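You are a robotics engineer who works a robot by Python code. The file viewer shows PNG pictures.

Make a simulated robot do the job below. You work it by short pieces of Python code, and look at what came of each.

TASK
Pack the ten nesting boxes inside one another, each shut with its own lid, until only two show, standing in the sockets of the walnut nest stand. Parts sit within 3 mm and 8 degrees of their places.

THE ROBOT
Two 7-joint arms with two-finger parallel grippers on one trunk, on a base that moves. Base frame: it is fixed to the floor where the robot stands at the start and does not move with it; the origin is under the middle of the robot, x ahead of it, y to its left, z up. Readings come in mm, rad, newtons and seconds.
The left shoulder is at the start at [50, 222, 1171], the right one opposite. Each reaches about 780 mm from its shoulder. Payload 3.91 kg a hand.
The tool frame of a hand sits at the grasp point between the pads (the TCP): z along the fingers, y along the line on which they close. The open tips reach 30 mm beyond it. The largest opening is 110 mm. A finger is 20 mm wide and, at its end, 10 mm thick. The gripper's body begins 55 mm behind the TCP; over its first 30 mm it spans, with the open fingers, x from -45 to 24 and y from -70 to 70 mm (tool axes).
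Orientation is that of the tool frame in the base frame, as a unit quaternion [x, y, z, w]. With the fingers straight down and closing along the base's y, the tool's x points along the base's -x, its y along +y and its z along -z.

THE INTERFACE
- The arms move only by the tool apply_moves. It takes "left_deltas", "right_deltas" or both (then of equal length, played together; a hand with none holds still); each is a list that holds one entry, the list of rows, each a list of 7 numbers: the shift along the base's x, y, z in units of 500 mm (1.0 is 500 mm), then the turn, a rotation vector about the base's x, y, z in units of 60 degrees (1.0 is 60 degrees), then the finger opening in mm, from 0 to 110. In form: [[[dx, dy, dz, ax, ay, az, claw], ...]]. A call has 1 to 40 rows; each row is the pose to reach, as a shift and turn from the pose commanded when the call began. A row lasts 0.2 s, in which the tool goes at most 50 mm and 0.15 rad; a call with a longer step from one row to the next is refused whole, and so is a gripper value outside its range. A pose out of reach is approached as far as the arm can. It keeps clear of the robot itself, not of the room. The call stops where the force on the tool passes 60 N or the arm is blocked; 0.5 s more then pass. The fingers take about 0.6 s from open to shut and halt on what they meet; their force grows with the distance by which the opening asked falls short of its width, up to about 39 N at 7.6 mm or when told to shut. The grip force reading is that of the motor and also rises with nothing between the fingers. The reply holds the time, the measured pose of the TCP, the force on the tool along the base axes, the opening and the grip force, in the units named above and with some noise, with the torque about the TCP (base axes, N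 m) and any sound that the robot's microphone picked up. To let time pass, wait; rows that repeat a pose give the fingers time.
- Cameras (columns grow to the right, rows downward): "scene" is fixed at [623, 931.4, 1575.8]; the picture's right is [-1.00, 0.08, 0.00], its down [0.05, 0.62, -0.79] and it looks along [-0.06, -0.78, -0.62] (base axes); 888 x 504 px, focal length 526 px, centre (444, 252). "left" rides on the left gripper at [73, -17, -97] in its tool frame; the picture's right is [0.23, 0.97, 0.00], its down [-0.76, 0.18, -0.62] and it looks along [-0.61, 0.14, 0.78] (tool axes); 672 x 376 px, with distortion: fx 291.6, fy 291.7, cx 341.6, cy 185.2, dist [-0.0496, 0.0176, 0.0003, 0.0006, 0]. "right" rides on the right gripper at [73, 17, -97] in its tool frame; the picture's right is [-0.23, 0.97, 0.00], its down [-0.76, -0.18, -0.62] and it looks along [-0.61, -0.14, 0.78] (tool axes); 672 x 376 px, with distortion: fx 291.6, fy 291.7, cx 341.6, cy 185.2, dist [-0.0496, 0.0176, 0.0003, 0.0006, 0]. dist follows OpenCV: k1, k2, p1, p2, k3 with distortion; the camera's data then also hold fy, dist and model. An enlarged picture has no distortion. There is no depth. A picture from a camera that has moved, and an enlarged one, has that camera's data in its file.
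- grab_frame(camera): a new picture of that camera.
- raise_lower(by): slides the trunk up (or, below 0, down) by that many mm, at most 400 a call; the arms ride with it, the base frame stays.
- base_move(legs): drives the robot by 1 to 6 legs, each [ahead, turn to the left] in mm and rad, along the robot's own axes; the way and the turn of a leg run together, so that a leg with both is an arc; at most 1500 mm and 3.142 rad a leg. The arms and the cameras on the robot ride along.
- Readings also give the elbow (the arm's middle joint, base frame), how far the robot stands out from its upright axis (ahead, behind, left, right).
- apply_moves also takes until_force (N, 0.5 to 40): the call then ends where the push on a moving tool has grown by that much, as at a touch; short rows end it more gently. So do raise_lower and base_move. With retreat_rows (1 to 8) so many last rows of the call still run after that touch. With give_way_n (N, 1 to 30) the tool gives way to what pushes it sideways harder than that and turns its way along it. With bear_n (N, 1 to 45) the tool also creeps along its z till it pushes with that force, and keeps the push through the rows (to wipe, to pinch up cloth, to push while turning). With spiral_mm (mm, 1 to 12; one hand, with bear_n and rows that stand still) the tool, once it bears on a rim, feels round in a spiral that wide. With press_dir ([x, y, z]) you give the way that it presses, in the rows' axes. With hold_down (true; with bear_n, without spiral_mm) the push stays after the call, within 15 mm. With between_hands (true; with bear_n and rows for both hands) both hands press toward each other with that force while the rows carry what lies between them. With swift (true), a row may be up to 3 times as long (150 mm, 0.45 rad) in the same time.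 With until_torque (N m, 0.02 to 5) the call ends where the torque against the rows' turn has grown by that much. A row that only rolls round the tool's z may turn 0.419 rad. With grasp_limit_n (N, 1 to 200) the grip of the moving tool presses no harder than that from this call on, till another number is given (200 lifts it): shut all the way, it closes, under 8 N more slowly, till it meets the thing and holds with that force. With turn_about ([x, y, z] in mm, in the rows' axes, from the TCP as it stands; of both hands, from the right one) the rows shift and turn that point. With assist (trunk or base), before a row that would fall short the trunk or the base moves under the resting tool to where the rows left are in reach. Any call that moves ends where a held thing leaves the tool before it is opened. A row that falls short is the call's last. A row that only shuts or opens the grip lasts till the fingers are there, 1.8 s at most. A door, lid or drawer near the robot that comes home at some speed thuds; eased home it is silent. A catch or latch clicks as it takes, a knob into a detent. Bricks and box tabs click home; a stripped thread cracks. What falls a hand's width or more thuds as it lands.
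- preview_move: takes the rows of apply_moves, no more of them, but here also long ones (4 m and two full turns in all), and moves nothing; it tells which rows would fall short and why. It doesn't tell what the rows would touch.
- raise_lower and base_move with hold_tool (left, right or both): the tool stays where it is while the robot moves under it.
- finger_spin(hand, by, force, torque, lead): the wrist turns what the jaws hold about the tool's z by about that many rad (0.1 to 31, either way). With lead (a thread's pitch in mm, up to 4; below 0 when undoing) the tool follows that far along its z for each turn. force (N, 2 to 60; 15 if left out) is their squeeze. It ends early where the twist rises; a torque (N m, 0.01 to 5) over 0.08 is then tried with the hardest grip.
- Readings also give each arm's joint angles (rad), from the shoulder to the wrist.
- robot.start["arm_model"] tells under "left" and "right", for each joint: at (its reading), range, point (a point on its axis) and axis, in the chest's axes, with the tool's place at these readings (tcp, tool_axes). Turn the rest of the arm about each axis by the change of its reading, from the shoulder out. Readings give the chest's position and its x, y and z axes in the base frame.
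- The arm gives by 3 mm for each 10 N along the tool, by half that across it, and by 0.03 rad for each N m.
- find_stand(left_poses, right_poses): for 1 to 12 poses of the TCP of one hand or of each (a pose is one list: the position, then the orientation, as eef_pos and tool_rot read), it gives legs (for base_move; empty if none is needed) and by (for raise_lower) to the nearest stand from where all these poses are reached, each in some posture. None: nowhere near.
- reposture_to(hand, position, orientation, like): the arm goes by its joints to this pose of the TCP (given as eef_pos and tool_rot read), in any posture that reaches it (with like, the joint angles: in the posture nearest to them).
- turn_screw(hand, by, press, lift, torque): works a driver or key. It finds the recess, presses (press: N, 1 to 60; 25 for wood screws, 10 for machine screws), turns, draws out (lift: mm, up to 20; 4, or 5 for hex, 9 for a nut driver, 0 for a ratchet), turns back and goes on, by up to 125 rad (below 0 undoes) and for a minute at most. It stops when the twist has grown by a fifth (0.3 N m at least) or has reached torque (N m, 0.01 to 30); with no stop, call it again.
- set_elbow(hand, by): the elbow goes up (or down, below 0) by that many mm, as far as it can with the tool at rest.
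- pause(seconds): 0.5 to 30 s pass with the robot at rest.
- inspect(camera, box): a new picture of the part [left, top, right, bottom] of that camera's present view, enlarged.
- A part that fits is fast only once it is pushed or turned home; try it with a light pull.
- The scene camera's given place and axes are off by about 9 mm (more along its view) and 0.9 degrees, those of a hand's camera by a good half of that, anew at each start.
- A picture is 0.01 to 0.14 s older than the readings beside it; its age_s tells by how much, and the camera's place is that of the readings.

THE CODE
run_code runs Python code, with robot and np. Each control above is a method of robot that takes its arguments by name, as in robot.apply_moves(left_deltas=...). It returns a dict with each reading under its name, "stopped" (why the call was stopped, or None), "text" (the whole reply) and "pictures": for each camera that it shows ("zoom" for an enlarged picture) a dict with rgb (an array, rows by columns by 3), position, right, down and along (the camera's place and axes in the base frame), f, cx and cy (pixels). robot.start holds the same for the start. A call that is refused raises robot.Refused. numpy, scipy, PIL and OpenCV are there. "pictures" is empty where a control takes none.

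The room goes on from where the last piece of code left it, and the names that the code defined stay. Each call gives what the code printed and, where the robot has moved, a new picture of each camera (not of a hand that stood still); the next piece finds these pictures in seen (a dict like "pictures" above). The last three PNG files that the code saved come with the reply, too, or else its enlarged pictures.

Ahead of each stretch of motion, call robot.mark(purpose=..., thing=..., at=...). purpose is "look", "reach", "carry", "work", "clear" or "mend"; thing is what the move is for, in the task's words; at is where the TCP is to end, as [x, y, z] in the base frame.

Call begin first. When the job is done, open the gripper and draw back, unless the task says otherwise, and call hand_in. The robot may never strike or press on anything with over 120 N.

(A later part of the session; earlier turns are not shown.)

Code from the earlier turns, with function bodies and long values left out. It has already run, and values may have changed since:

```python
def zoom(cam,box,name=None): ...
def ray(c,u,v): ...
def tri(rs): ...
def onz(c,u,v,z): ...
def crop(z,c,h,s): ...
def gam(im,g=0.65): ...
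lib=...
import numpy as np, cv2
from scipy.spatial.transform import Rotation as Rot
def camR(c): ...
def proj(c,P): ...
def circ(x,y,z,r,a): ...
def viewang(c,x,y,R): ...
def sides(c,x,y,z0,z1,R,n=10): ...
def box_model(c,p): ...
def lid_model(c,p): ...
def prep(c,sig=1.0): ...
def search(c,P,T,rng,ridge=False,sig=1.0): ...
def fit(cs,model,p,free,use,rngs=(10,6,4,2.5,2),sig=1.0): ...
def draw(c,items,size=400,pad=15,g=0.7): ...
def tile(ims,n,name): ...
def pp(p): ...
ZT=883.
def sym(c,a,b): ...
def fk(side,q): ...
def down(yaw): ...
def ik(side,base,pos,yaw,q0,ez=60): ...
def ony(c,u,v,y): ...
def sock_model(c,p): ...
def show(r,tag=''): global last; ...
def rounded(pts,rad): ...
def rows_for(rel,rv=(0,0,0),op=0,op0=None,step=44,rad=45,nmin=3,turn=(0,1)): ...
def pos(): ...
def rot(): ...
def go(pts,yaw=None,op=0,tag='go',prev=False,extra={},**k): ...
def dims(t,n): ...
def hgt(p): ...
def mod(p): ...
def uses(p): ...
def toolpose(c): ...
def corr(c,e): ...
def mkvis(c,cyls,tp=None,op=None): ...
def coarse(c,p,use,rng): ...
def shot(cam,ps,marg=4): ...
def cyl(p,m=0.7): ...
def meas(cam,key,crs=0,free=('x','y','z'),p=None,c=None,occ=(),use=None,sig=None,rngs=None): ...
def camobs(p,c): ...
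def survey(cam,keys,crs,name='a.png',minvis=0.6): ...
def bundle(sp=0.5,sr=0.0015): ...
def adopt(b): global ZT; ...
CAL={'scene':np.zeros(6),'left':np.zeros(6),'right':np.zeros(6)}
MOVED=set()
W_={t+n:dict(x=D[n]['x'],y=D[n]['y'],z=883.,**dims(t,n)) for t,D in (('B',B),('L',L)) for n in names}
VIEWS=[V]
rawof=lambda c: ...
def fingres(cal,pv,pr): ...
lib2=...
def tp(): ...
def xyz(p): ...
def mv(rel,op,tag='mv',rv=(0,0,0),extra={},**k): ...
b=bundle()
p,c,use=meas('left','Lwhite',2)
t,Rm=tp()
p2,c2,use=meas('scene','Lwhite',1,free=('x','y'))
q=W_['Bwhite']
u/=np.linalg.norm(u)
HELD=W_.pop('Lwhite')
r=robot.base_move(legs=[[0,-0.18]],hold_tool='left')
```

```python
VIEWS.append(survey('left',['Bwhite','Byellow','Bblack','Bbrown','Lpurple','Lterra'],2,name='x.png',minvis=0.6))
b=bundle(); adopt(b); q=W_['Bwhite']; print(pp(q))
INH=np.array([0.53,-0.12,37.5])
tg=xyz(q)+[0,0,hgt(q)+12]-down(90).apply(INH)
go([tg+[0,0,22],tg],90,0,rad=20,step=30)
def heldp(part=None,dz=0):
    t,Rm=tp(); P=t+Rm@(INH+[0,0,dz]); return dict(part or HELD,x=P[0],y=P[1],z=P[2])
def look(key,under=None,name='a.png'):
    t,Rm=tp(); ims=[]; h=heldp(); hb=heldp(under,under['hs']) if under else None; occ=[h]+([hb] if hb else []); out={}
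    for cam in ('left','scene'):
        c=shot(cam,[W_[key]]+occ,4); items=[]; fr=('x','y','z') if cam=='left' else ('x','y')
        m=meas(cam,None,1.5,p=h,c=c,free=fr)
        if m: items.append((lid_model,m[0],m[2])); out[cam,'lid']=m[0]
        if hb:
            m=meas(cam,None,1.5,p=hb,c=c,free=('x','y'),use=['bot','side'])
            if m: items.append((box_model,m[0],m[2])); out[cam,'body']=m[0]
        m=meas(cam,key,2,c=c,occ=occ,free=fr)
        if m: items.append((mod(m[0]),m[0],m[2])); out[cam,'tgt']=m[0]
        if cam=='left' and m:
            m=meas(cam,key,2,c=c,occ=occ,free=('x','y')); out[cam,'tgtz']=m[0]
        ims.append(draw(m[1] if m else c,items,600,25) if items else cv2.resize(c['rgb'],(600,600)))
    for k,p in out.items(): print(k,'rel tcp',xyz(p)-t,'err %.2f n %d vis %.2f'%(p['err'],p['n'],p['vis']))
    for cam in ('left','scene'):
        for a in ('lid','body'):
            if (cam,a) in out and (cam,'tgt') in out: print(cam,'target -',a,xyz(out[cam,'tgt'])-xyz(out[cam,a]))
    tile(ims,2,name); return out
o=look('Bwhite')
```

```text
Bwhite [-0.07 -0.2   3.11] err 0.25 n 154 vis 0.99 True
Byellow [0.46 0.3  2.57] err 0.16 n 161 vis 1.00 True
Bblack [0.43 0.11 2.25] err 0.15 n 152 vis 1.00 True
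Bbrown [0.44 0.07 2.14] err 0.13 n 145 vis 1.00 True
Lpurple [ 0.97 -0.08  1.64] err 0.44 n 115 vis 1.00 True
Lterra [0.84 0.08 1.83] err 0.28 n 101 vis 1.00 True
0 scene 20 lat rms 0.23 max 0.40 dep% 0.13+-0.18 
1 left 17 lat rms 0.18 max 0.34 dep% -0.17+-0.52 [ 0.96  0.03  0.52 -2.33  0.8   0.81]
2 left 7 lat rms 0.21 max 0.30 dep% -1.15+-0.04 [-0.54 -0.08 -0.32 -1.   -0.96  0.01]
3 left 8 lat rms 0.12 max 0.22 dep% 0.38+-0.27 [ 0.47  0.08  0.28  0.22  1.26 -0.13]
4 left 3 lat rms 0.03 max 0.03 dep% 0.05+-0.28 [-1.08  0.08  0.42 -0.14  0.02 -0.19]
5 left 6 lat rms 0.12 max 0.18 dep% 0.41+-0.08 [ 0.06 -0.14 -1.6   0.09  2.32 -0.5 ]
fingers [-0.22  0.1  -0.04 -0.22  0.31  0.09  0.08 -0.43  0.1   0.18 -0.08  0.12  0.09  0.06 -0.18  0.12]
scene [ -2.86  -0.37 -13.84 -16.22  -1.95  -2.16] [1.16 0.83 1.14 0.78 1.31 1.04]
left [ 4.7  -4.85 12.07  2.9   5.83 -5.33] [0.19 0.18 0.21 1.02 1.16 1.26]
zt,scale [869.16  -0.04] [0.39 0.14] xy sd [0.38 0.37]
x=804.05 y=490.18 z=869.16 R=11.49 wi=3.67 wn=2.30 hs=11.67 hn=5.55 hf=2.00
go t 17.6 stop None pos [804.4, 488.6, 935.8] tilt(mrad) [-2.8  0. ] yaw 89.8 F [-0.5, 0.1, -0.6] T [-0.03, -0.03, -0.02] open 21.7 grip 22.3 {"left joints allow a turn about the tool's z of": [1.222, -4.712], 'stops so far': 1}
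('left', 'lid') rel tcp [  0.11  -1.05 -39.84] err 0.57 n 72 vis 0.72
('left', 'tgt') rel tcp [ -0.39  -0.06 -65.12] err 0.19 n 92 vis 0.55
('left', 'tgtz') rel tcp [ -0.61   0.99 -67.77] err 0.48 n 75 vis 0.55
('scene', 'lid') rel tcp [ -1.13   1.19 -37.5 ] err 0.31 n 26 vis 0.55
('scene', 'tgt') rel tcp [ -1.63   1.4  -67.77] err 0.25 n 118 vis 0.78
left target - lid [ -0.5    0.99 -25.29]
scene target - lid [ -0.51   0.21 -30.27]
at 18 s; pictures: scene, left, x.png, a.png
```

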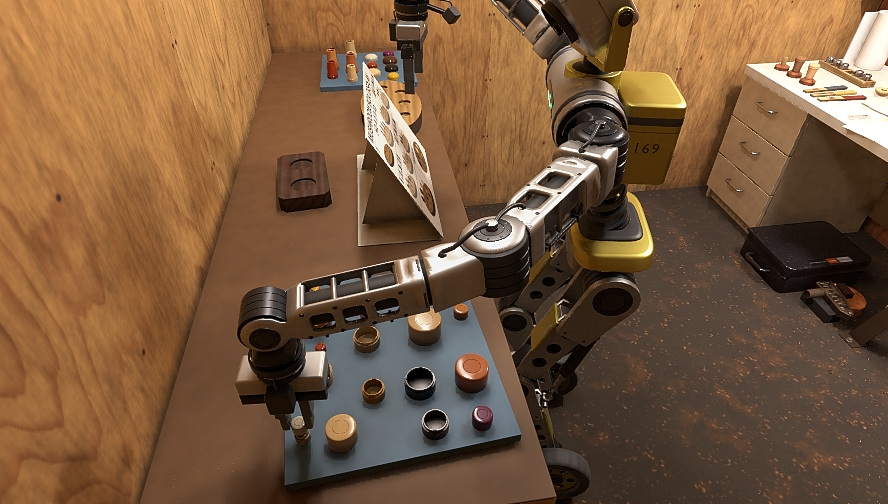

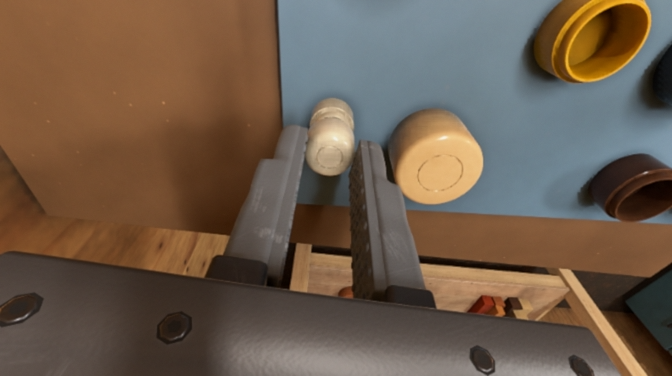

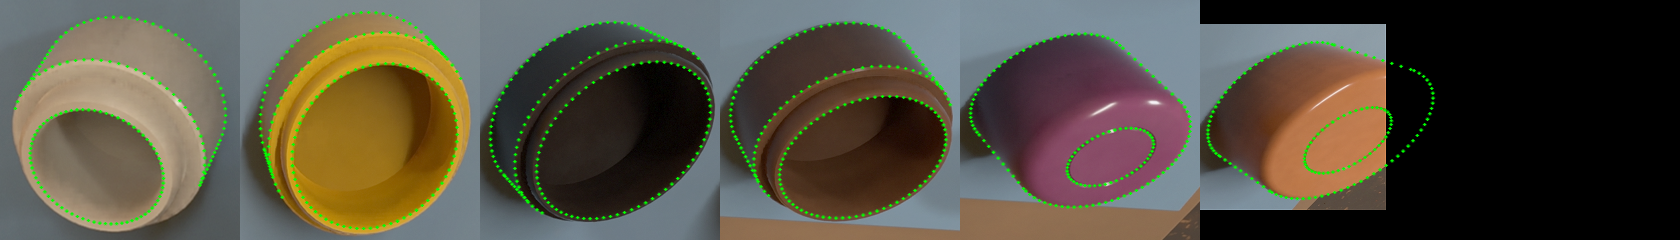

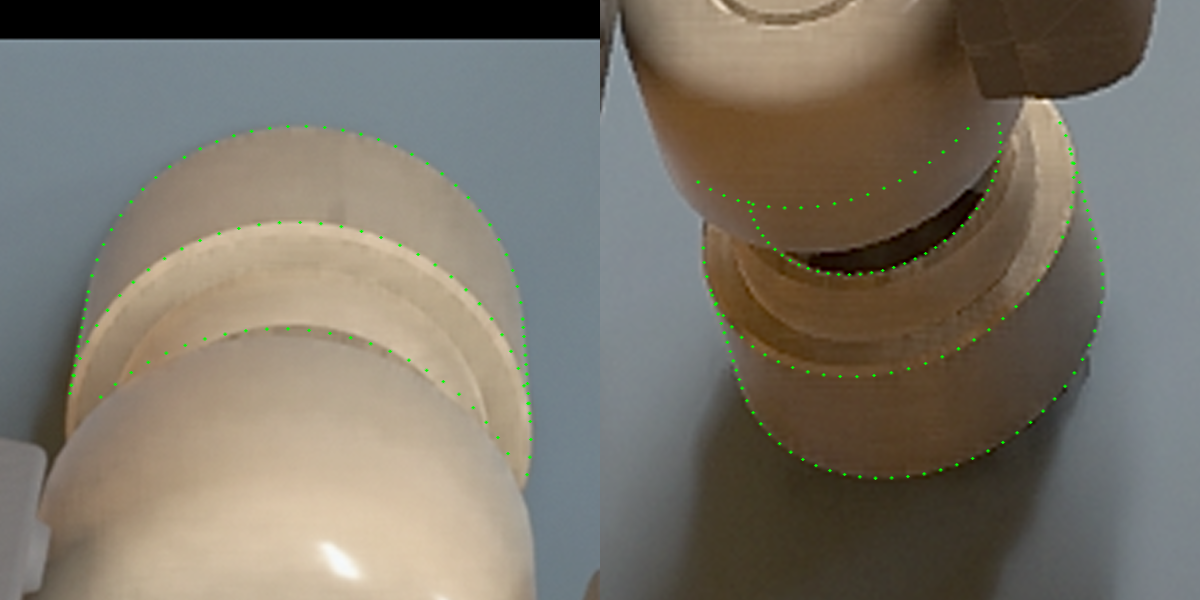

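```python
lib=lib.replace("search(c,*E[k],rng,k=='ring',sig)","search(c,*E[k],rng,k=='ring',sig)").replace("L=pr.sum(-1); k=int(10*sig);","sc=c['f']/np.linalg.norm(P[0]-c['position']); L=gaussian_filter(pr.sum(-1),(0,0.5*sc),mode='nearest'); k=int(max(10,2.2*sc));").replace("s=np.arange(-rng-4*sig,rng+4*sig+.01,0.25)","s=np.arange(-rng-(12 if ridge else 4*sig),rng+(12 if ridge else 4*sig)+.01,0.25)")
exec(lib)
lib2=lib2.replace("(11.5,op/2-0.8,op/2+11.5,0,31),(13,op/2-0.8,op/2+19,-55,4)","(10.6,op/2+0.2,op/2+11,0,30.3),(12,op/2+0.2,op/2+16,-55,3)").replace("tp=toolpose(robot.grab_frame(camera='left')['pictures']['left']) if cam!='left' else toolpose(c)","tp=TP()").replace("d['position']=c['position']+R.T@e[:3];","d['position']=c['position']+R.T@e[:3]+(DEL if e is CAL['left'] else 0);")
exec(lib2)
lib3=r'''
def TP():
    t,Rm=toolpose(robot.grab_frame(camera='left')['pictures']['left']); return t+DEL,Rm
def tilted(model):
    def f(c,p):
        Rm=Rot.from_rotvec(np.radians([p.get('tx',0),p.get('ty',0),0])).as_matrix(); O=xyz(p)
        E=model({'position':O+Rm.T@(c['position']-O)},p)
        return {k:(O+(P-O)@Rm.T,T@Rm.T) for k,(P,T) in E.items()}
    return f
def _held(c,p):
    E=lid_model(c,p); E['seam']=circ(p['x'],p['y'],p['z']+p.get('sm',0),p['R'],viewang(c,p['x'],p['y'],p['R'])[0]+np.linspace(-1.2,1.2,12)); return E
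held_model=tilted(_held)
def sync(keys,crs=4,pr=False):
    global DEL
    ds=[];ws=[]
    for k in keys:
        m=meas('left',k,crs,occ=[heldp()] if HELD else [])
        if m and m[0]['err']<0.5 and m[0]['n']>45: ds.append(xyz(W_[k])-xyz(m[0])); ws.append(m[0]['n'])
        if pr and m: print(' sync',k,xyz(W_[k])-xyz(m[0]),round(m[0]['err'],2),m[0]['n'])
    if ds: DEL=DEL+np.median(ds,0)
    return len(ds)
def heldp():
    t,Rm=TP(); P=t+Rm@INH; return dict(HELD,x=P[0],y=P[1],z=P[2])
def near(n=3,skip=()):
    full=corr(robot.grab_frame(camera='left')['pictures']['left'],CAL['left']); t=TP(); out=[]
    for k,p in W_.items():
        if k in skip or k[0]=='S': continue
        P=np.vstack([circ(p['x'],p['y'],p['z']+h,p['R'],np.linspace(0,6.28,12))[0] for h in (0,hgt(p))]); u=proj(full,P)
        v=mkvis(full,[cyl(heldp())] if HELD else [],t,last['left_opening'])(P)*(u[:,0]>0)*(u[:,0]<672)*(u[:,1]>0)*(u[:,1]<376)*((P-full['position'])@full['along']>50)
        if v.mean()>0.75: out.append((np.linalg.norm(xyz(p)-t[0]),k))
    return [k for _,k in sorted(out)[:n]]
def look(key,name='a.png',tilt=True,nb=2):
    global DEL
    sync(near(nb,[key]))
    ms=meas('scene',key,2,occ=[dict(heldp(),R=HELD['R']+1)],free=('x','y'))
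    if ms and ms[0]['n']>30:
        print('box moved (scene)',(xyz(ms[0])-xyz(W_[key]))[:2],'err %.2f n %d'%(ms[0]['err'],ms[0]['n'])); W_[key].update(x=ms[0]['x'],y=ms[0]['y'])
    m=meas('left',key,3,occ=[heldp()]); d=xyz(W_[key])-xyz(m[0]); DEL=DEL+d
    print('box in hand cam: resid',d,'err %.2f n %d'%(m[0]['err'],m[0]['n']),'DEL',DEL)
    h=dict(heldp(),tx=HELD.get('tx',0),ty=0); cs=[]; t=TP(); use=['top','bot','side','ring']
    for cam in ('left','scene'):
        c=dict(shot(cam,[h,W_[key]],2)); c['vis']=mkvis(c,[cyl(q) for k,q in W_.items() if k!=key],t,last['left_opening']); cs.append(c)
    h1=fit(cs,held_model,h,['x','y','z'],use,(5,4,3,2,2),1.1)
    h2=fit(cs,held_model,h1,['x','y','z','tx','ty'],use,(3,2,2),1.1)
    print('box - held: by grasp',xyz(W_[key])-xyz(h),'| fit',xyz(W_[key])-xyz(h1),'err %.2f n %d'%(h1['err'],h1['n']),'| tilt fit',xyz(W_[key])-xyz(h2),'tx %.1f ty %.1f err %.2f n %d'%(h2['tx'],h2['ty'],h2['err'],h2['n']))
    ims=[]
    for c in cs:
        v0=c['vis']; vb=mkvis(c,[cyl(h1,0)],t,last['left_opening'])
        def both(cc,p,vb=vb):
            E=held_model(cc,h1); Eb=mod(W_[key])(cc,W_[key])
            for k in uses(W_[key]): s=vb(Eb[k][0])>0; E['b'+k]=(Eb[k][0][s],Eb[k][1][s])
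            return E
        ims.append(draw(c,[(both,h1,use+['b'+k for k in uses(W_[key])])],600,25))
    tile(ims,2,name); return h,h1,h2
'''
exec(lib3); DEL=np.zeros(3)
h,h1,h2=look('Bwhite')
```

```text
box moved (scene) [-0.06  0.18] err 0.26 n 116
box in hand cam: resid [ 0.05  0.65 -1.45] err 0.26 n 94 DEL [-1.26  1.49 -2.71]
box - held: by grasp [ -0.45   0.34 -27.56] | fit [ -0.12  -0.44 -26.42] err 0.29 n 138 | tilt fit [ -0.11  -0.51 -26.39] tx 0.5 ty 0.0 err 0.27 n 142
at 18 s; pictures: a.png
```

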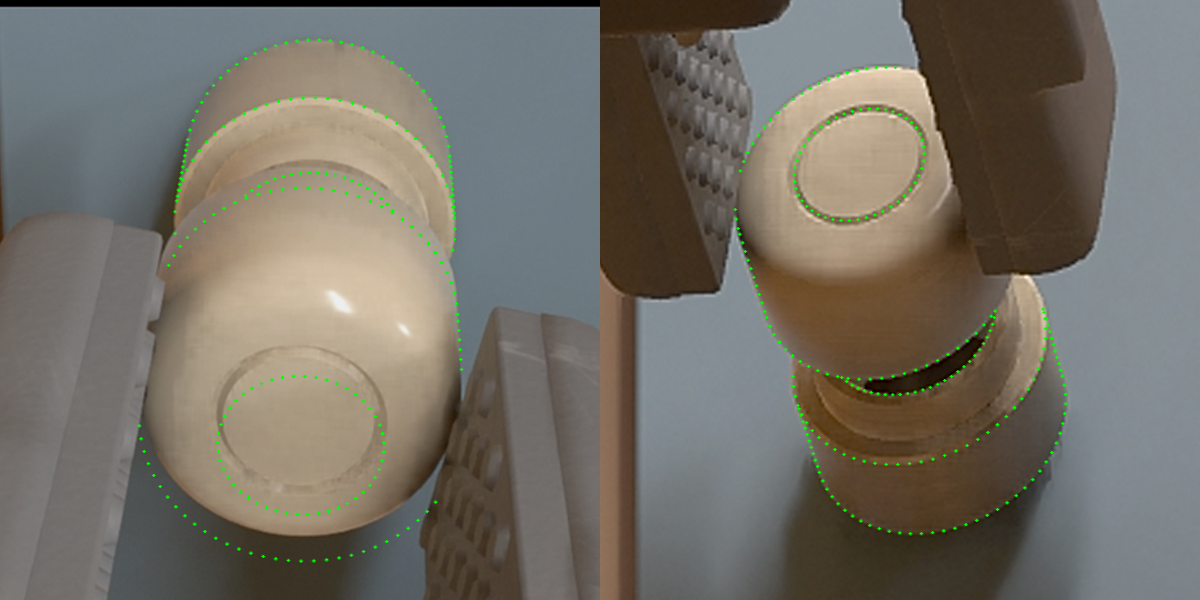

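```python
lib3=lib3.replace("    h1=fit(cs,held_model,h,['x','y','z'],use,(5,4,3,2,2),1.1)\n","""    rs=[]
    for c in cs:
        if c['vis'](np.vstack([e[0] for e in lid_model(c,h).values()])).mean()<0.12: continue
        g=coarse(c,h,use,int(4*c['f']/np.linalg.norm(c['position']-xyz(h)))); g=fit(c,held_model,g,['x','y'],use,(4,3,2),1.1)
        dd=xyz(g)+[0,0,h['H']/2]-c['position']
        if g['n']>25: rs.append((c['position'],dd/np.linalg.norm(dd)))
    h1=dict(h)
    if len(rs)==2:
        P,miss=tri(rs); h1.update(x=P[0],y=P[1],z=P[2]-h['H']/2); print('rays miss',miss)
    else: print('ONE CAMERA ONLY'); cs=cs[:1]; h1=coarse(cs[0],h,use,35)
    h1=fit(cs,held_model,h1,['x','y','z'],use,(5,4,3,2,2),1.1)
    print('in tool',(xyz(h1)-t[0])@t[1])
""")
exec(lib3)
h,h1,h2=look('Bwhite')
```

```text
box moved (scene) [-0.01 -0.  ] err 0.24 n 115
box in hand cam: resid [ 0.04  0.64 -1.45] err 0.26 n 93 DEL [-1.27  1.48 -2.71]
rays miss [0.1, 0.1]
in tool [ 0.84 -0.17 40.24]
box - held: by grasp [ -0.45   0.34 -27.56] | fit [ -0.5    0.64 -24.82] err 0.29 n 177 | tilt fit [ -0.46   0.47 -24.79] tx 0.9 ty 0.1 err 0.35 n 182
at 18 s; pictures: a.png
```

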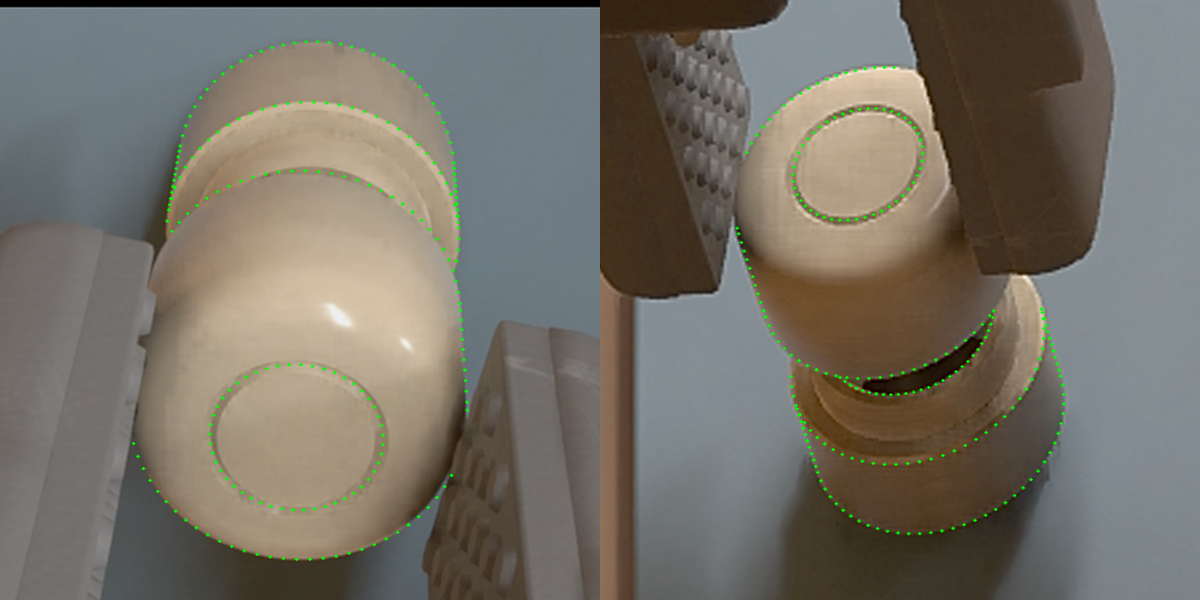

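```python
def sethold(h):
    global INH
    t,Rm=TP(); INH=(xyz(h)-t)@Rm
sethold(h1)
d=xyz(W_['Bwhite'])-xyz(h1); d[2]+=hgt(W_['Bwhite'])+1.8; print(d)
mv(d,0,'near',nmin=3)
h,h1,h2=look('Bwhite',nb=1)
```

```text
[-0.5   0.64 -5.8 ]
near t 18.6 stop None pos [804.1, 489.9, 930.6] tilt(mrad) [0. 0.] yaw 89.8 F [0.2, -0.4, 0.0] T [0.01, 0.03, 0.03] open 21.7 grip 21.6 {"left joints allow a turn about the tool's z of": [1.222, -4.712], 'stops so far': 1}
box moved (scene) [-0.02  0.02] err 0.23 n 79
box in hand cam: resid [ 0.05  0.21 -1.5 ] err 0.26 n 84 DEL [-0.09 -0.07 -1.86]
rays miss [0.0, 0.0]
in tool [ 0.72 -0.15 40.38]
box - held: by grasp [  0.42   0.29 -20.03] | fit [  0.45   0.17 -19.89] err 0.36 n 172 | tilt fit [  0.5   -0.01 -19.83] tx 1.0 ty 0.4 err 0.37 n 180
at 19 s; pictures: scene, left, a.png
```

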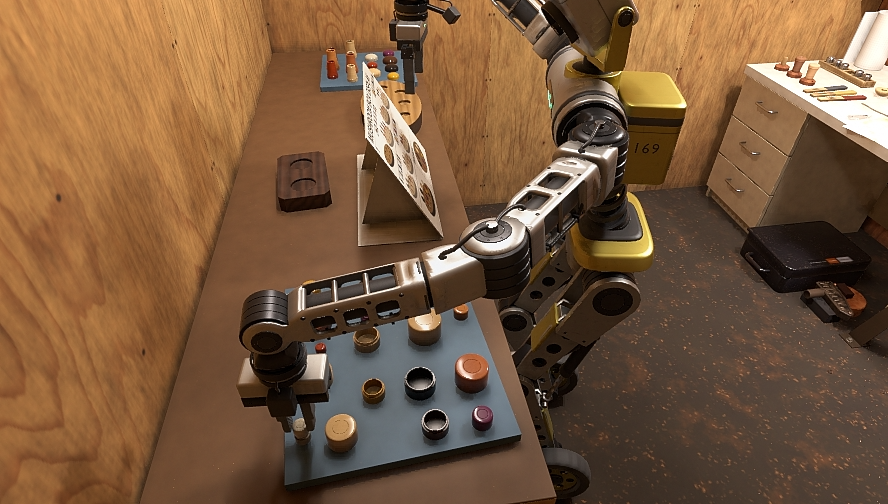

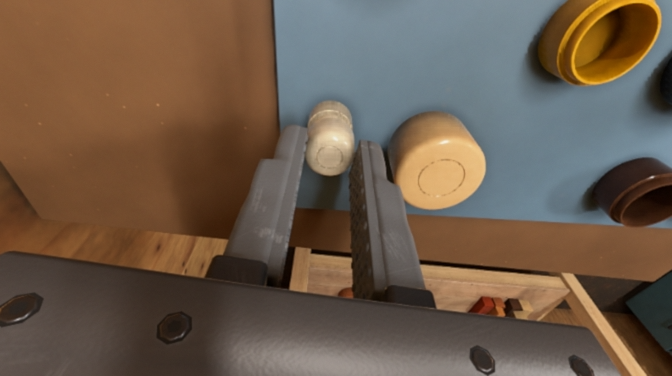

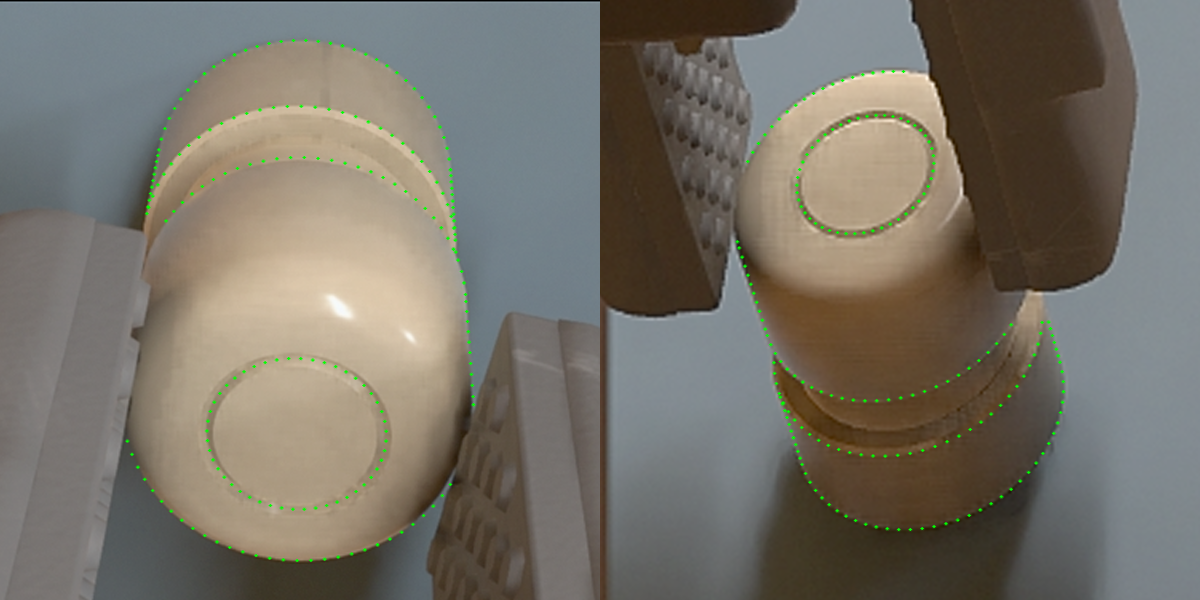

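```python
sethold(h1)
def push(dxy,dz,F,tag='push',step=1.5,op=0,lat=1):
    n=int(np.ceil(abs(dz)/step)); rows=[[dxy[0]/500*min(1,j/lat),dxy[1]/500*min(1,j/lat),dz*j/n/500,0,0,0,op] for j in range(1,n+1)]
    r=robot.apply_moves(left_deltas=[[[float(x) for x in a] for a in rows]],until_force=F); show(r,tag); return r
robot.mark(purpose='work',thing='lid of the white nesting box',at=[804,490,919])
push((0.25,0.1),-9.5,6)
h,h1,h2=look('Bwhite',nb=1)
```

```text
push t 20.3 stop None pos [802.7, 488.3, 924.6] tilt(mrad) [0.  2.8] yaw 89.9 F [0.2, 0.8, 5.4] T [0.05, 0.02, -0.01] open 21.7 grip 22.1 {"left joints allow a turn about the tool's z of": [1.222, -4.712], 'stops so far': 1}
box moved (scene) [-1.27  0.19] err 0.26 n 52
box in hand cam: resid [ 0.    0.48 -1.39] err 0.10 n 42 DEL [ 0.26  0.74 -1.84]
rays miss [0.0, 0.0]
in tool [ 0.89 -0.17 40.22]
box - held: by grasp [  0.16   0.31 -13.3 ] | fit [  0.14   0.47 -13.46] err 0.28 n 179 | tilt fit [  0.09   0.4  -13.45] tx 0.5 ty -0.4 err 0.27 n 191
at 20 s; pictures: scene, left, a.png
```

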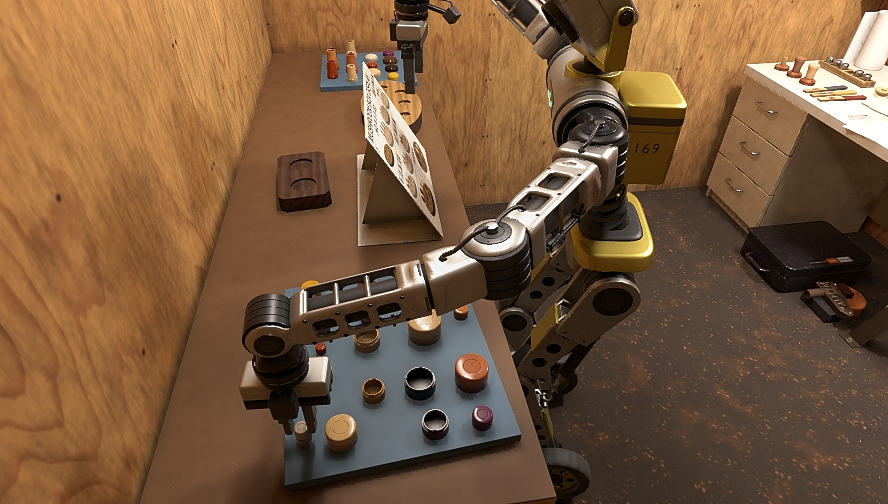

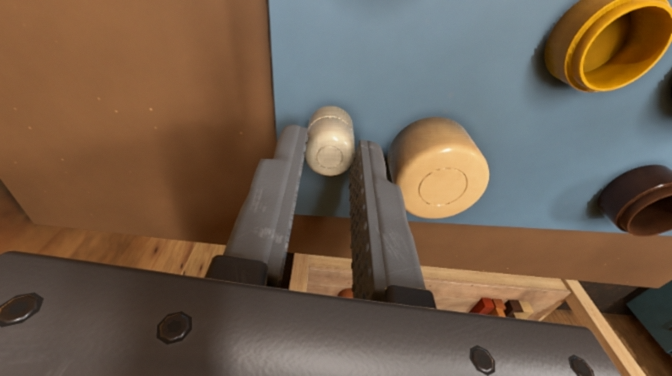

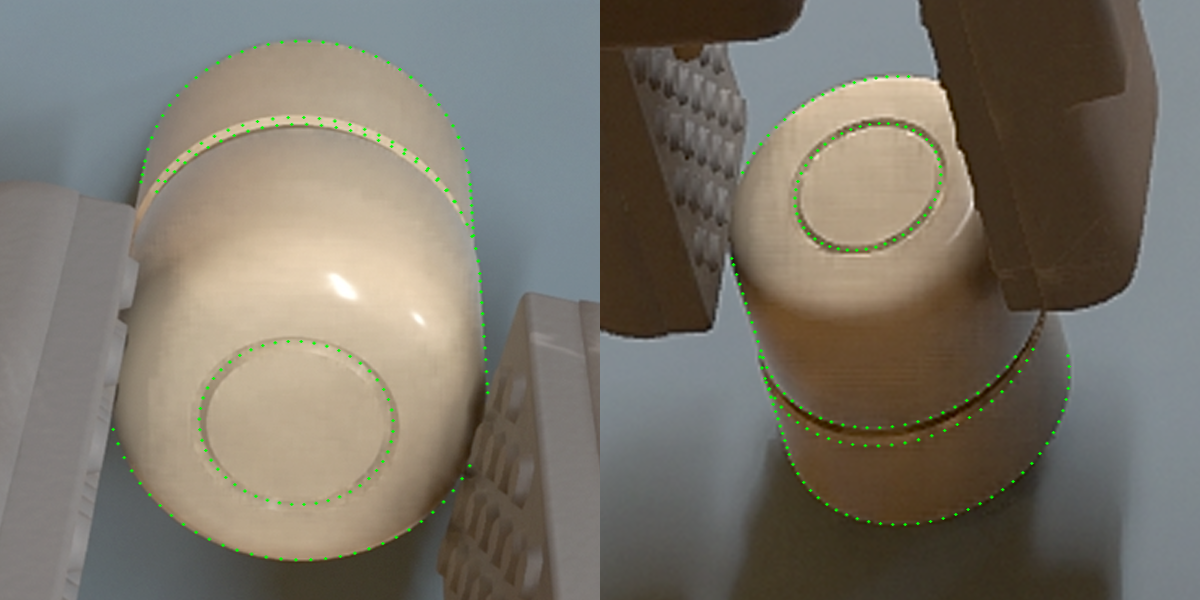

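```python
sethold(h1)
push((0,0),-6,14)
h,h1,h2=look('Bwhite',nb=1)
def plain(key,name='b.png',size=600):
    ims=[]
    for cam in ('left','scene'):
        ps=([W_[key]] if key else [])+([heldp()] if HELD else [])+([dict(heldp(),z=heldp()['z']-UNDER['hs'])] if HELD and UNDER else [])
        c=shot(cam,ps,3); U=np.vstack([proj(c,circ(p['x'],p['y'],p['z']+h,p['R']+3,np.linspace(0,6.28,16))[0]) for p in ps for h in (0,hgt(p))])
        lo,hi=U.min(0),U.max(0); hh=(hi-lo).max()/2; ims.append(cv2.resize(gam(crop(c,(lo+hi)/2,hh,size/2/hh),0.7),(size,size)))
    tile(ims,2,name)
UNDER=None
plain('Bwhite')
```

```text
push t 21.4 stop None pos [804.1, 490.0, 920.9] tilt(mrad) [1.4 1.4] yaw 89.8 F [-1.9, 1.2, 12.6] T [0.02, 0.12, -0.01] open 21.9 grip 22.6 {"left joints allow a turn about the tool's z of": [1.222, -4.712], 'heard': 'snap', 'stops so far': 1}
box moved (scene) [ 0.29 -0.52] err 0.15 n 36
box in hand cam: resid [-0.01  0.56 -1.11] err 0.13 n 38 DEL [-0.39  1.19 -1.18]
rays miss [0.1, 0.1]
in tool [ 0.83 -0.08 39.19]
box - held: by grasp [ -0.31   0.5  -11.2 ] | fit [ -0.22   0.44 -12.23] err 0.30 n 185 | tilt fit [ -0.19   0.42 -12.23] tx 0.1 ty 0.3 err 0.28 n 179
at 21 s; pictures: scene, a.png, b.png
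```

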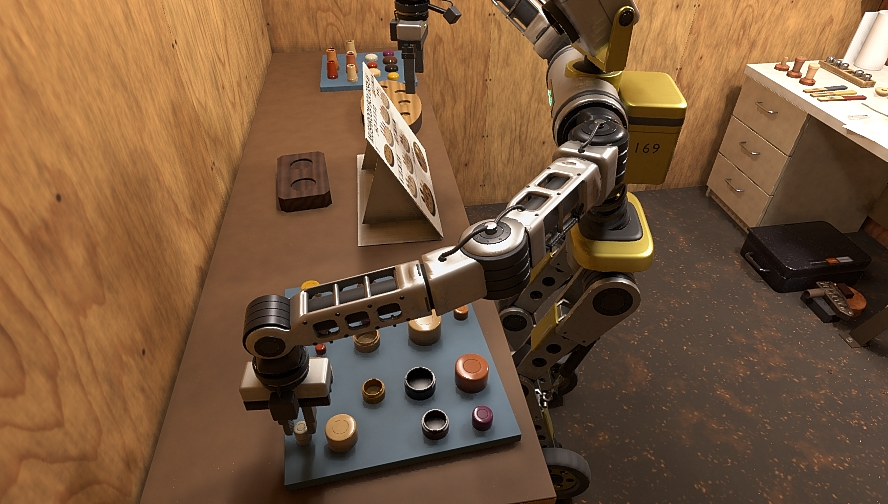

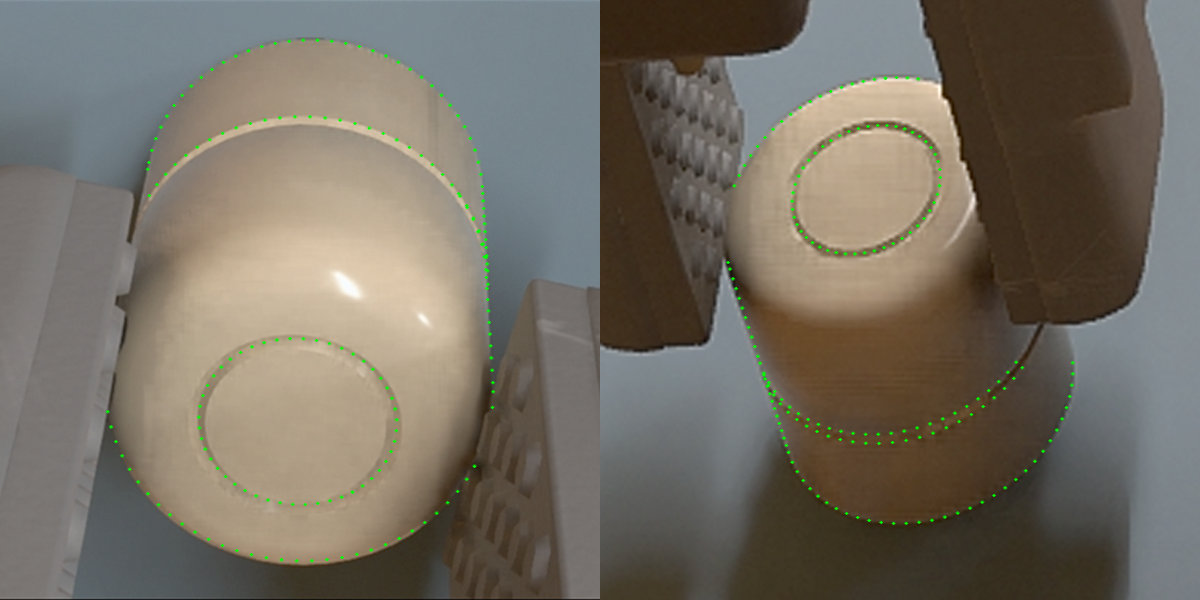

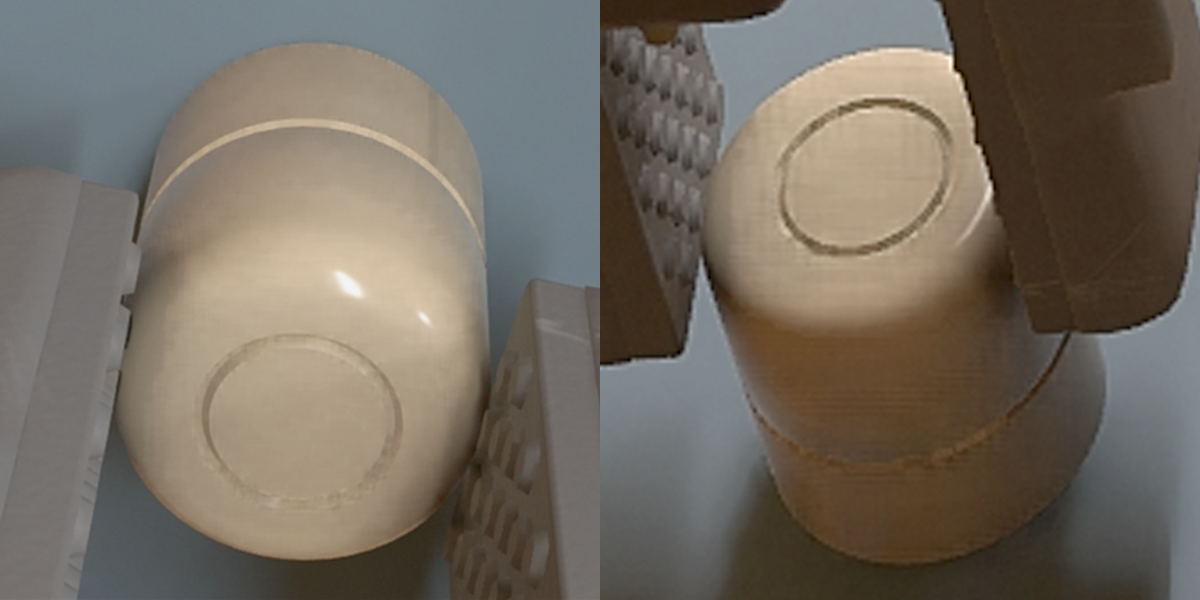

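```python
sethold(h1)
def shut(n):
    global HELD,INH
    bx=W_.pop('B'+n); MOVED.add('B'+n); s=bx['hs']+0.45; HELD=dict(HELD,H=HELD['H']+s); INH=INH+[0,0,s]
def top(k): return hgt(W_[k]) if k not in INNER else max(hgt(W_[k]),INNER[k])
INNER={}
def carry(key,gap=8,yaw=90,clear=52,prev=False):
    global DEL
    q=W_[key]; tg=xyz(q)+[0,0,top(key)+gap]-down(yaw).apply(INH)
    zc=max(ZT+clear+INH[2],tg[2]+14)+14; p0=pos()
    r=go([[p0[0],p0[1],zc],[tg[0],tg[1],zc],tg],yaw,0,rad=26,step=42,tag='carry',prev=prev); DEL=np.zeros(3); return r
shut('white')
robot.mark(purpose='carry',thing='shut white nesting box',at=list(map(float,xyz(W_['Bpurple'])+[0,0,2+INH[2]])))
carry('Bpurple',clear=42)
h,h1,h2=look('Bpurple')
```

```text
carry t 23.8 stop None pos [711.7, 257.2, 940.6] tilt(mrad) [-1.4  4.2] yaw 89.7 F [0.1, 1.0, 2.3] T [0.05, -0.05, 0.01] open 21.5 grip 22.5 {"left joints allow a turn about the tool's z of": [2.269, -3.665], 'stops so far': 1}
box moved (scene) [-0.   -1.03] err 0.32 n 65
box in hand cam: resid [ 0.11 -0.7  -1.54] err 0.30 n 128 DEL [-0.64 -0.65 -2.57]
rays miss [0.1, 0.1]
in tool [-0.03  0.04 51.64]
box - held: by grasp [  0.62  -2.66 -20.64] | fit [  0.74  -3.51 -20.32] err 0.35 n 179 | tilt fit [  0.86  -3.54 -20.31] tx 0.2 ty 0.5 err 0.27 n 189
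at 24 s; pictures: scene, left, a.png
```

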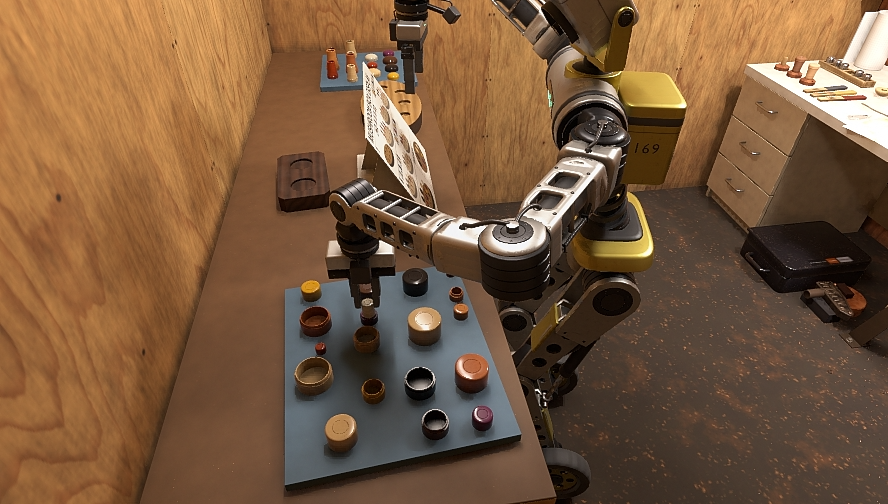

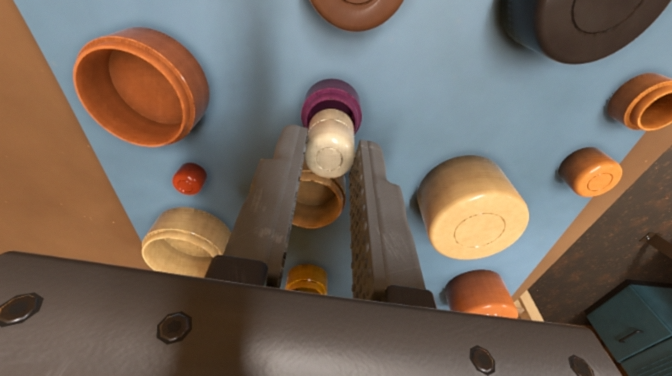

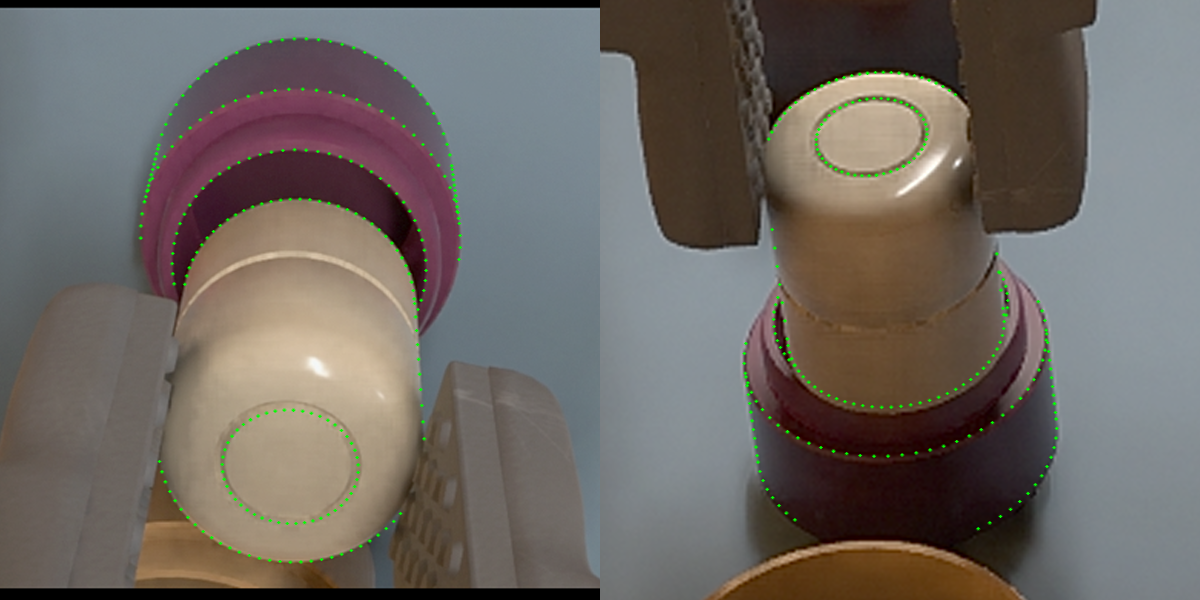

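```python
sethold(h1)
CMD=np.array([711.6,255.8,941.9])
def run(rows,tag,**extra):
    global CMD
    rows=[[float(x) for x in a] for a in rows]
    r=robot.apply_moves(left_deltas=[rows],**extra); show(r,tag)
    CMD=CMD+np.array(rows[-1][:3])*500 if r['stopped'] is None else pos()
    print('   cmd',CMD,'read-cmd',pos()-CMD); return r
YAW=90
def go(pts,yaw=None,op=0,tag='go',prev=False,extra={},**k):
    global YAW
    rv=np.radians([0,0,0 if yaw is None else yaw-YAW])
    rows=rows_for([np.array(p,float)-CMD for p in pts],rv,op,**k)
    if prev: print(len(rows),robot.preview_move(left_deltas=[rows])['text']); return
    if yaw is not None: YAW=yaw
    return run(rows,tag,**extra)
def mv(rel,op,tag='mv',rv=(0,0,0),extra={},**k): return run(rows_for(list(np.atleast_2d(rel)),rv,op,**k),tag,**extra)
def push(dxy,dz,F,tag='push',step=1.5,op=0,lat=1):
    n=int(np.ceil(abs(dz)/step)); return run([[dxy[0]/500*min(1,j/lat),dxy[1]/500*min(1,j/lat),dz*j/n/500,0,0,0,op] for j in range(1,n+1)],tag,until_force=F)
def carry(key,gap=9,yaw=90,clear=48,prev=False):
    global DEL
    q=W_[key]; tg=xyz(q)+[0,0,top(key)+gap+1.5]-down(yaw).apply(INH)
    zc=max(ZT+clear+INH[2],tg[2]+14)+12; p0=CMD
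    r=go([[p0[0],p0[1],zc],[tg[0],tg[1],zc],tg],yaw,0,rad=26,step=42,tag='carry',prev=prev); DEL=np.array([0,0,-1.5]); return r
mv([[0,0,3.5],[0.8,-3.5,3.5]],0,'over',rad=3,nmin=3)
h,h1,h2=look('Bpurple')
```

```text
over t 24.7 stop None pos [714.8, 252.5, 946.2] tilt(mrad) [-1.4  1.4] yaw 90.3 F [0.7, -0.5, 0.3] T [-0.05, 0.03, -0.05] open 21.5 grip 22.4 {"left joints allow a turn about the tool's z of": [2.269, -3.665], 'stops so far': 1}
   cmd [712.4 252.3 945.4] read-cmd [2.4 0.2 0.8]
box moved (scene) [-0.1   0.65] err 0.23 n 102
box in hand cam: resid [-0.39 -0.34 -0.33] err 0.15 n 122 DEL [-0.87  0.28 -0.38]
rays miss [0.1, 0.1]
in tool [ 0.17  0.08 51.32]
box - held: by grasp [ -0.7    0.89 -23.8 ] | fit [ -0.66   1.09 -24.12] err 0.32 n 162 | tilt fit [ -0.57   0.98 -24.03] tx 0.6 ty 0.7 err 0.33 n 185
at 25 s; pictures: scene, left, a.png
```

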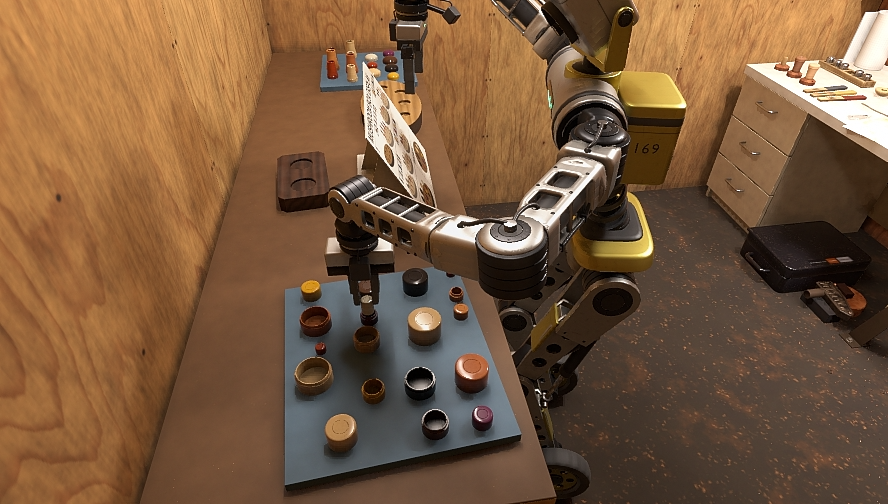

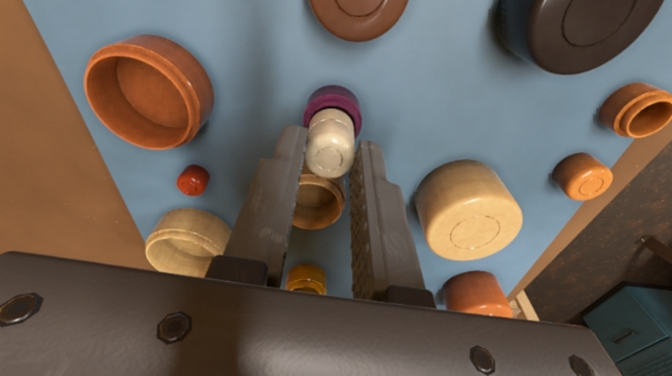

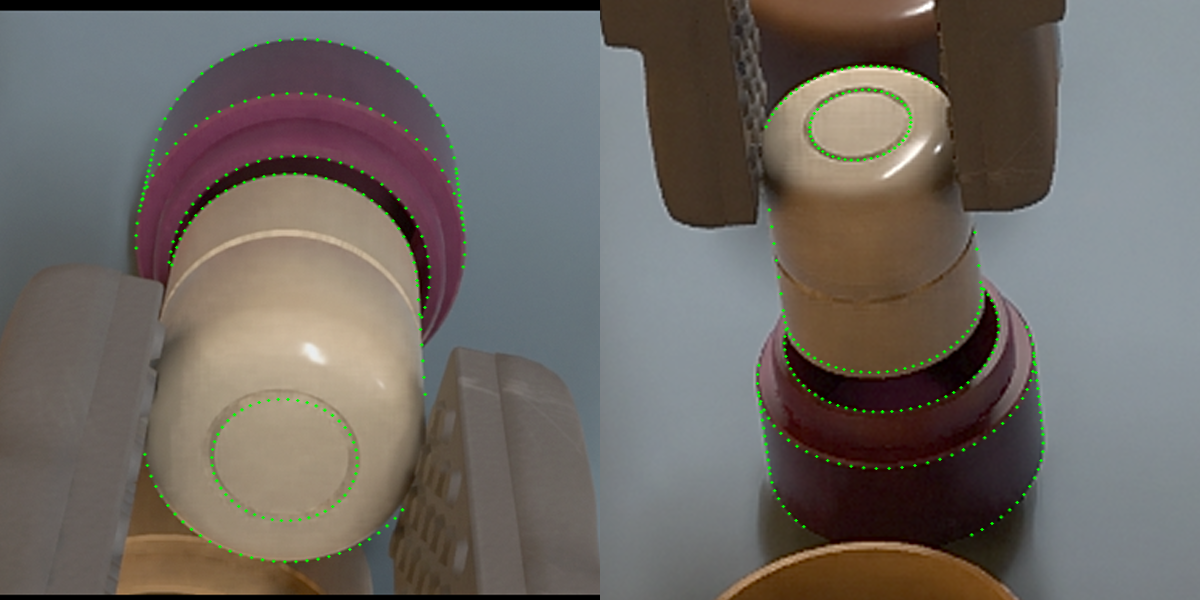

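```python
lib3=lib3.replace("    h2=fit(cs,held_model,h1,['x','y','z','tx','ty'],use,(3,2,2),1.1)\n","""    cand=[fit(cs,held_model,dict(h1,tx=h1['tx']+a,y=h1['y']+np.radians(a)*h1['H']/2),['x','y','z','tx','ty'],use,(5,3,2,2),1.1) for a in ((-2.5,0,2.5) if tilt else (0,))]
    print('cands',[(round(g['tx'],1),g['n']) for g in cand]); h2=max(cand,key=lambda g:g['n']); globals()['CS']=cs
""").replace("E=held_model(cc,h1)","E=held_model(cc,h2)")
exec(lib3)
h,h1,h2=look('Bpurple')
print(pp(fit(CS,held_model,h2,['x','y','z','tx','ty','H','R','rc','Rr'],['top','bot','side','ring'],(4,3,2,2),1.1))); print(pp(h2))
```

```text
box moved (scene) [-0.    0.01] err 0.21 n 104
box in hand cam: resid [-0.02  0.07 -1.34] err 0.16 n 122 DEL [-0.87  0.28 -0.37]
rays miss [0.1, 0.1]
in tool [ 0.17  0.08 51.32]
cands [(1.0, 188), (1.0, 188), (1.0, 188)]
box - held: by grasp [ -0.7    0.9  -23.81] | fit [ -0.66   1.09 -24.12] err 0.32 n 163 | tilt fit [ -0.57   0.91 -23.92] tx 1.0 ty 0.6 err 0.36 n 188
x=714.32 y=252.66 z=892.67 R=11.56 H=28.95 rc=2.91 Rr=5.75 tx=1.70 ty=0.77 err=0.17 n=225.00
x=714.36 y=252.32 z=893.08 R=11.45 H=28.54 rc=3.00 Rr=5.75 tx=1.04 ty=0.64 err=0.36 n=188.00
at 25 s; pictures: a.png
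```

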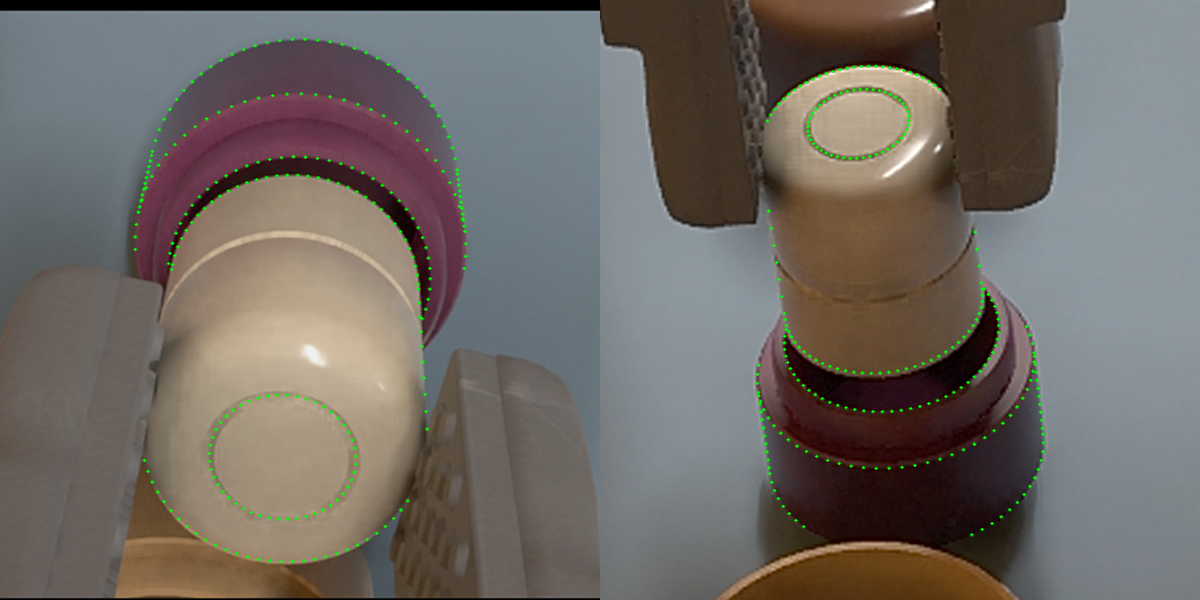

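```python
HELD.update(H=28.9,R=11.52,tx=1.5); sethold(dict(h2,z=892.7,y=252.6))
push((-0.4,0.6),-22.5,3,step=2.5)
h,h1,h2=look('Bpurple',tilt=False)
```

```text
push t 27.3 stop stopped in row 9 (left hand): the force on the tool changed by as much as was asked; the commanded pose now lies on the row's line, as far along as the tool got pos [713.9, 251.7, 925.1] tilt(mrad) [-1.4  1.4] yaw 90.3 F [-0.5, -0.3, 1.4] T [0.0, 0.02, 0.02] open 21.5 grip 22.1 {"left joints allow a turn about the tool's z of": [2.269, -3.665], 'stops so far': 1, 'stopped in row 9 (left hand)': "the force on the tool changed by as much as was asked; the commanded pose now lies on the row's line, as far along as the tool got"}
   cmd [713.9 251.7 925.1] read-cmd [0. 0. 0.]
box moved (scene) [ 0.47 -2.14] err 0.22 n 61
box in hand cam: resid [ 0.36 -1.65  0.7 ] err 0.22 n 75 DEL [ 0.96 -1.23 -0.08]
rays miss [0.0, 0.0]
in tool [-1.49  0.01 53.37]
cands [(1.2, 154)]
box - held: by grasp [ 0.06  0.75 -4.66] | fit [-0.09 -0.45 -3.2 ] err 0.28 n 154 | tilt fit [ 0.19 -0.35 -3.21] tx 1.2 ty 0.7 err 0.22 n 154
at 30 s; pictures: scene, left, a.png
```

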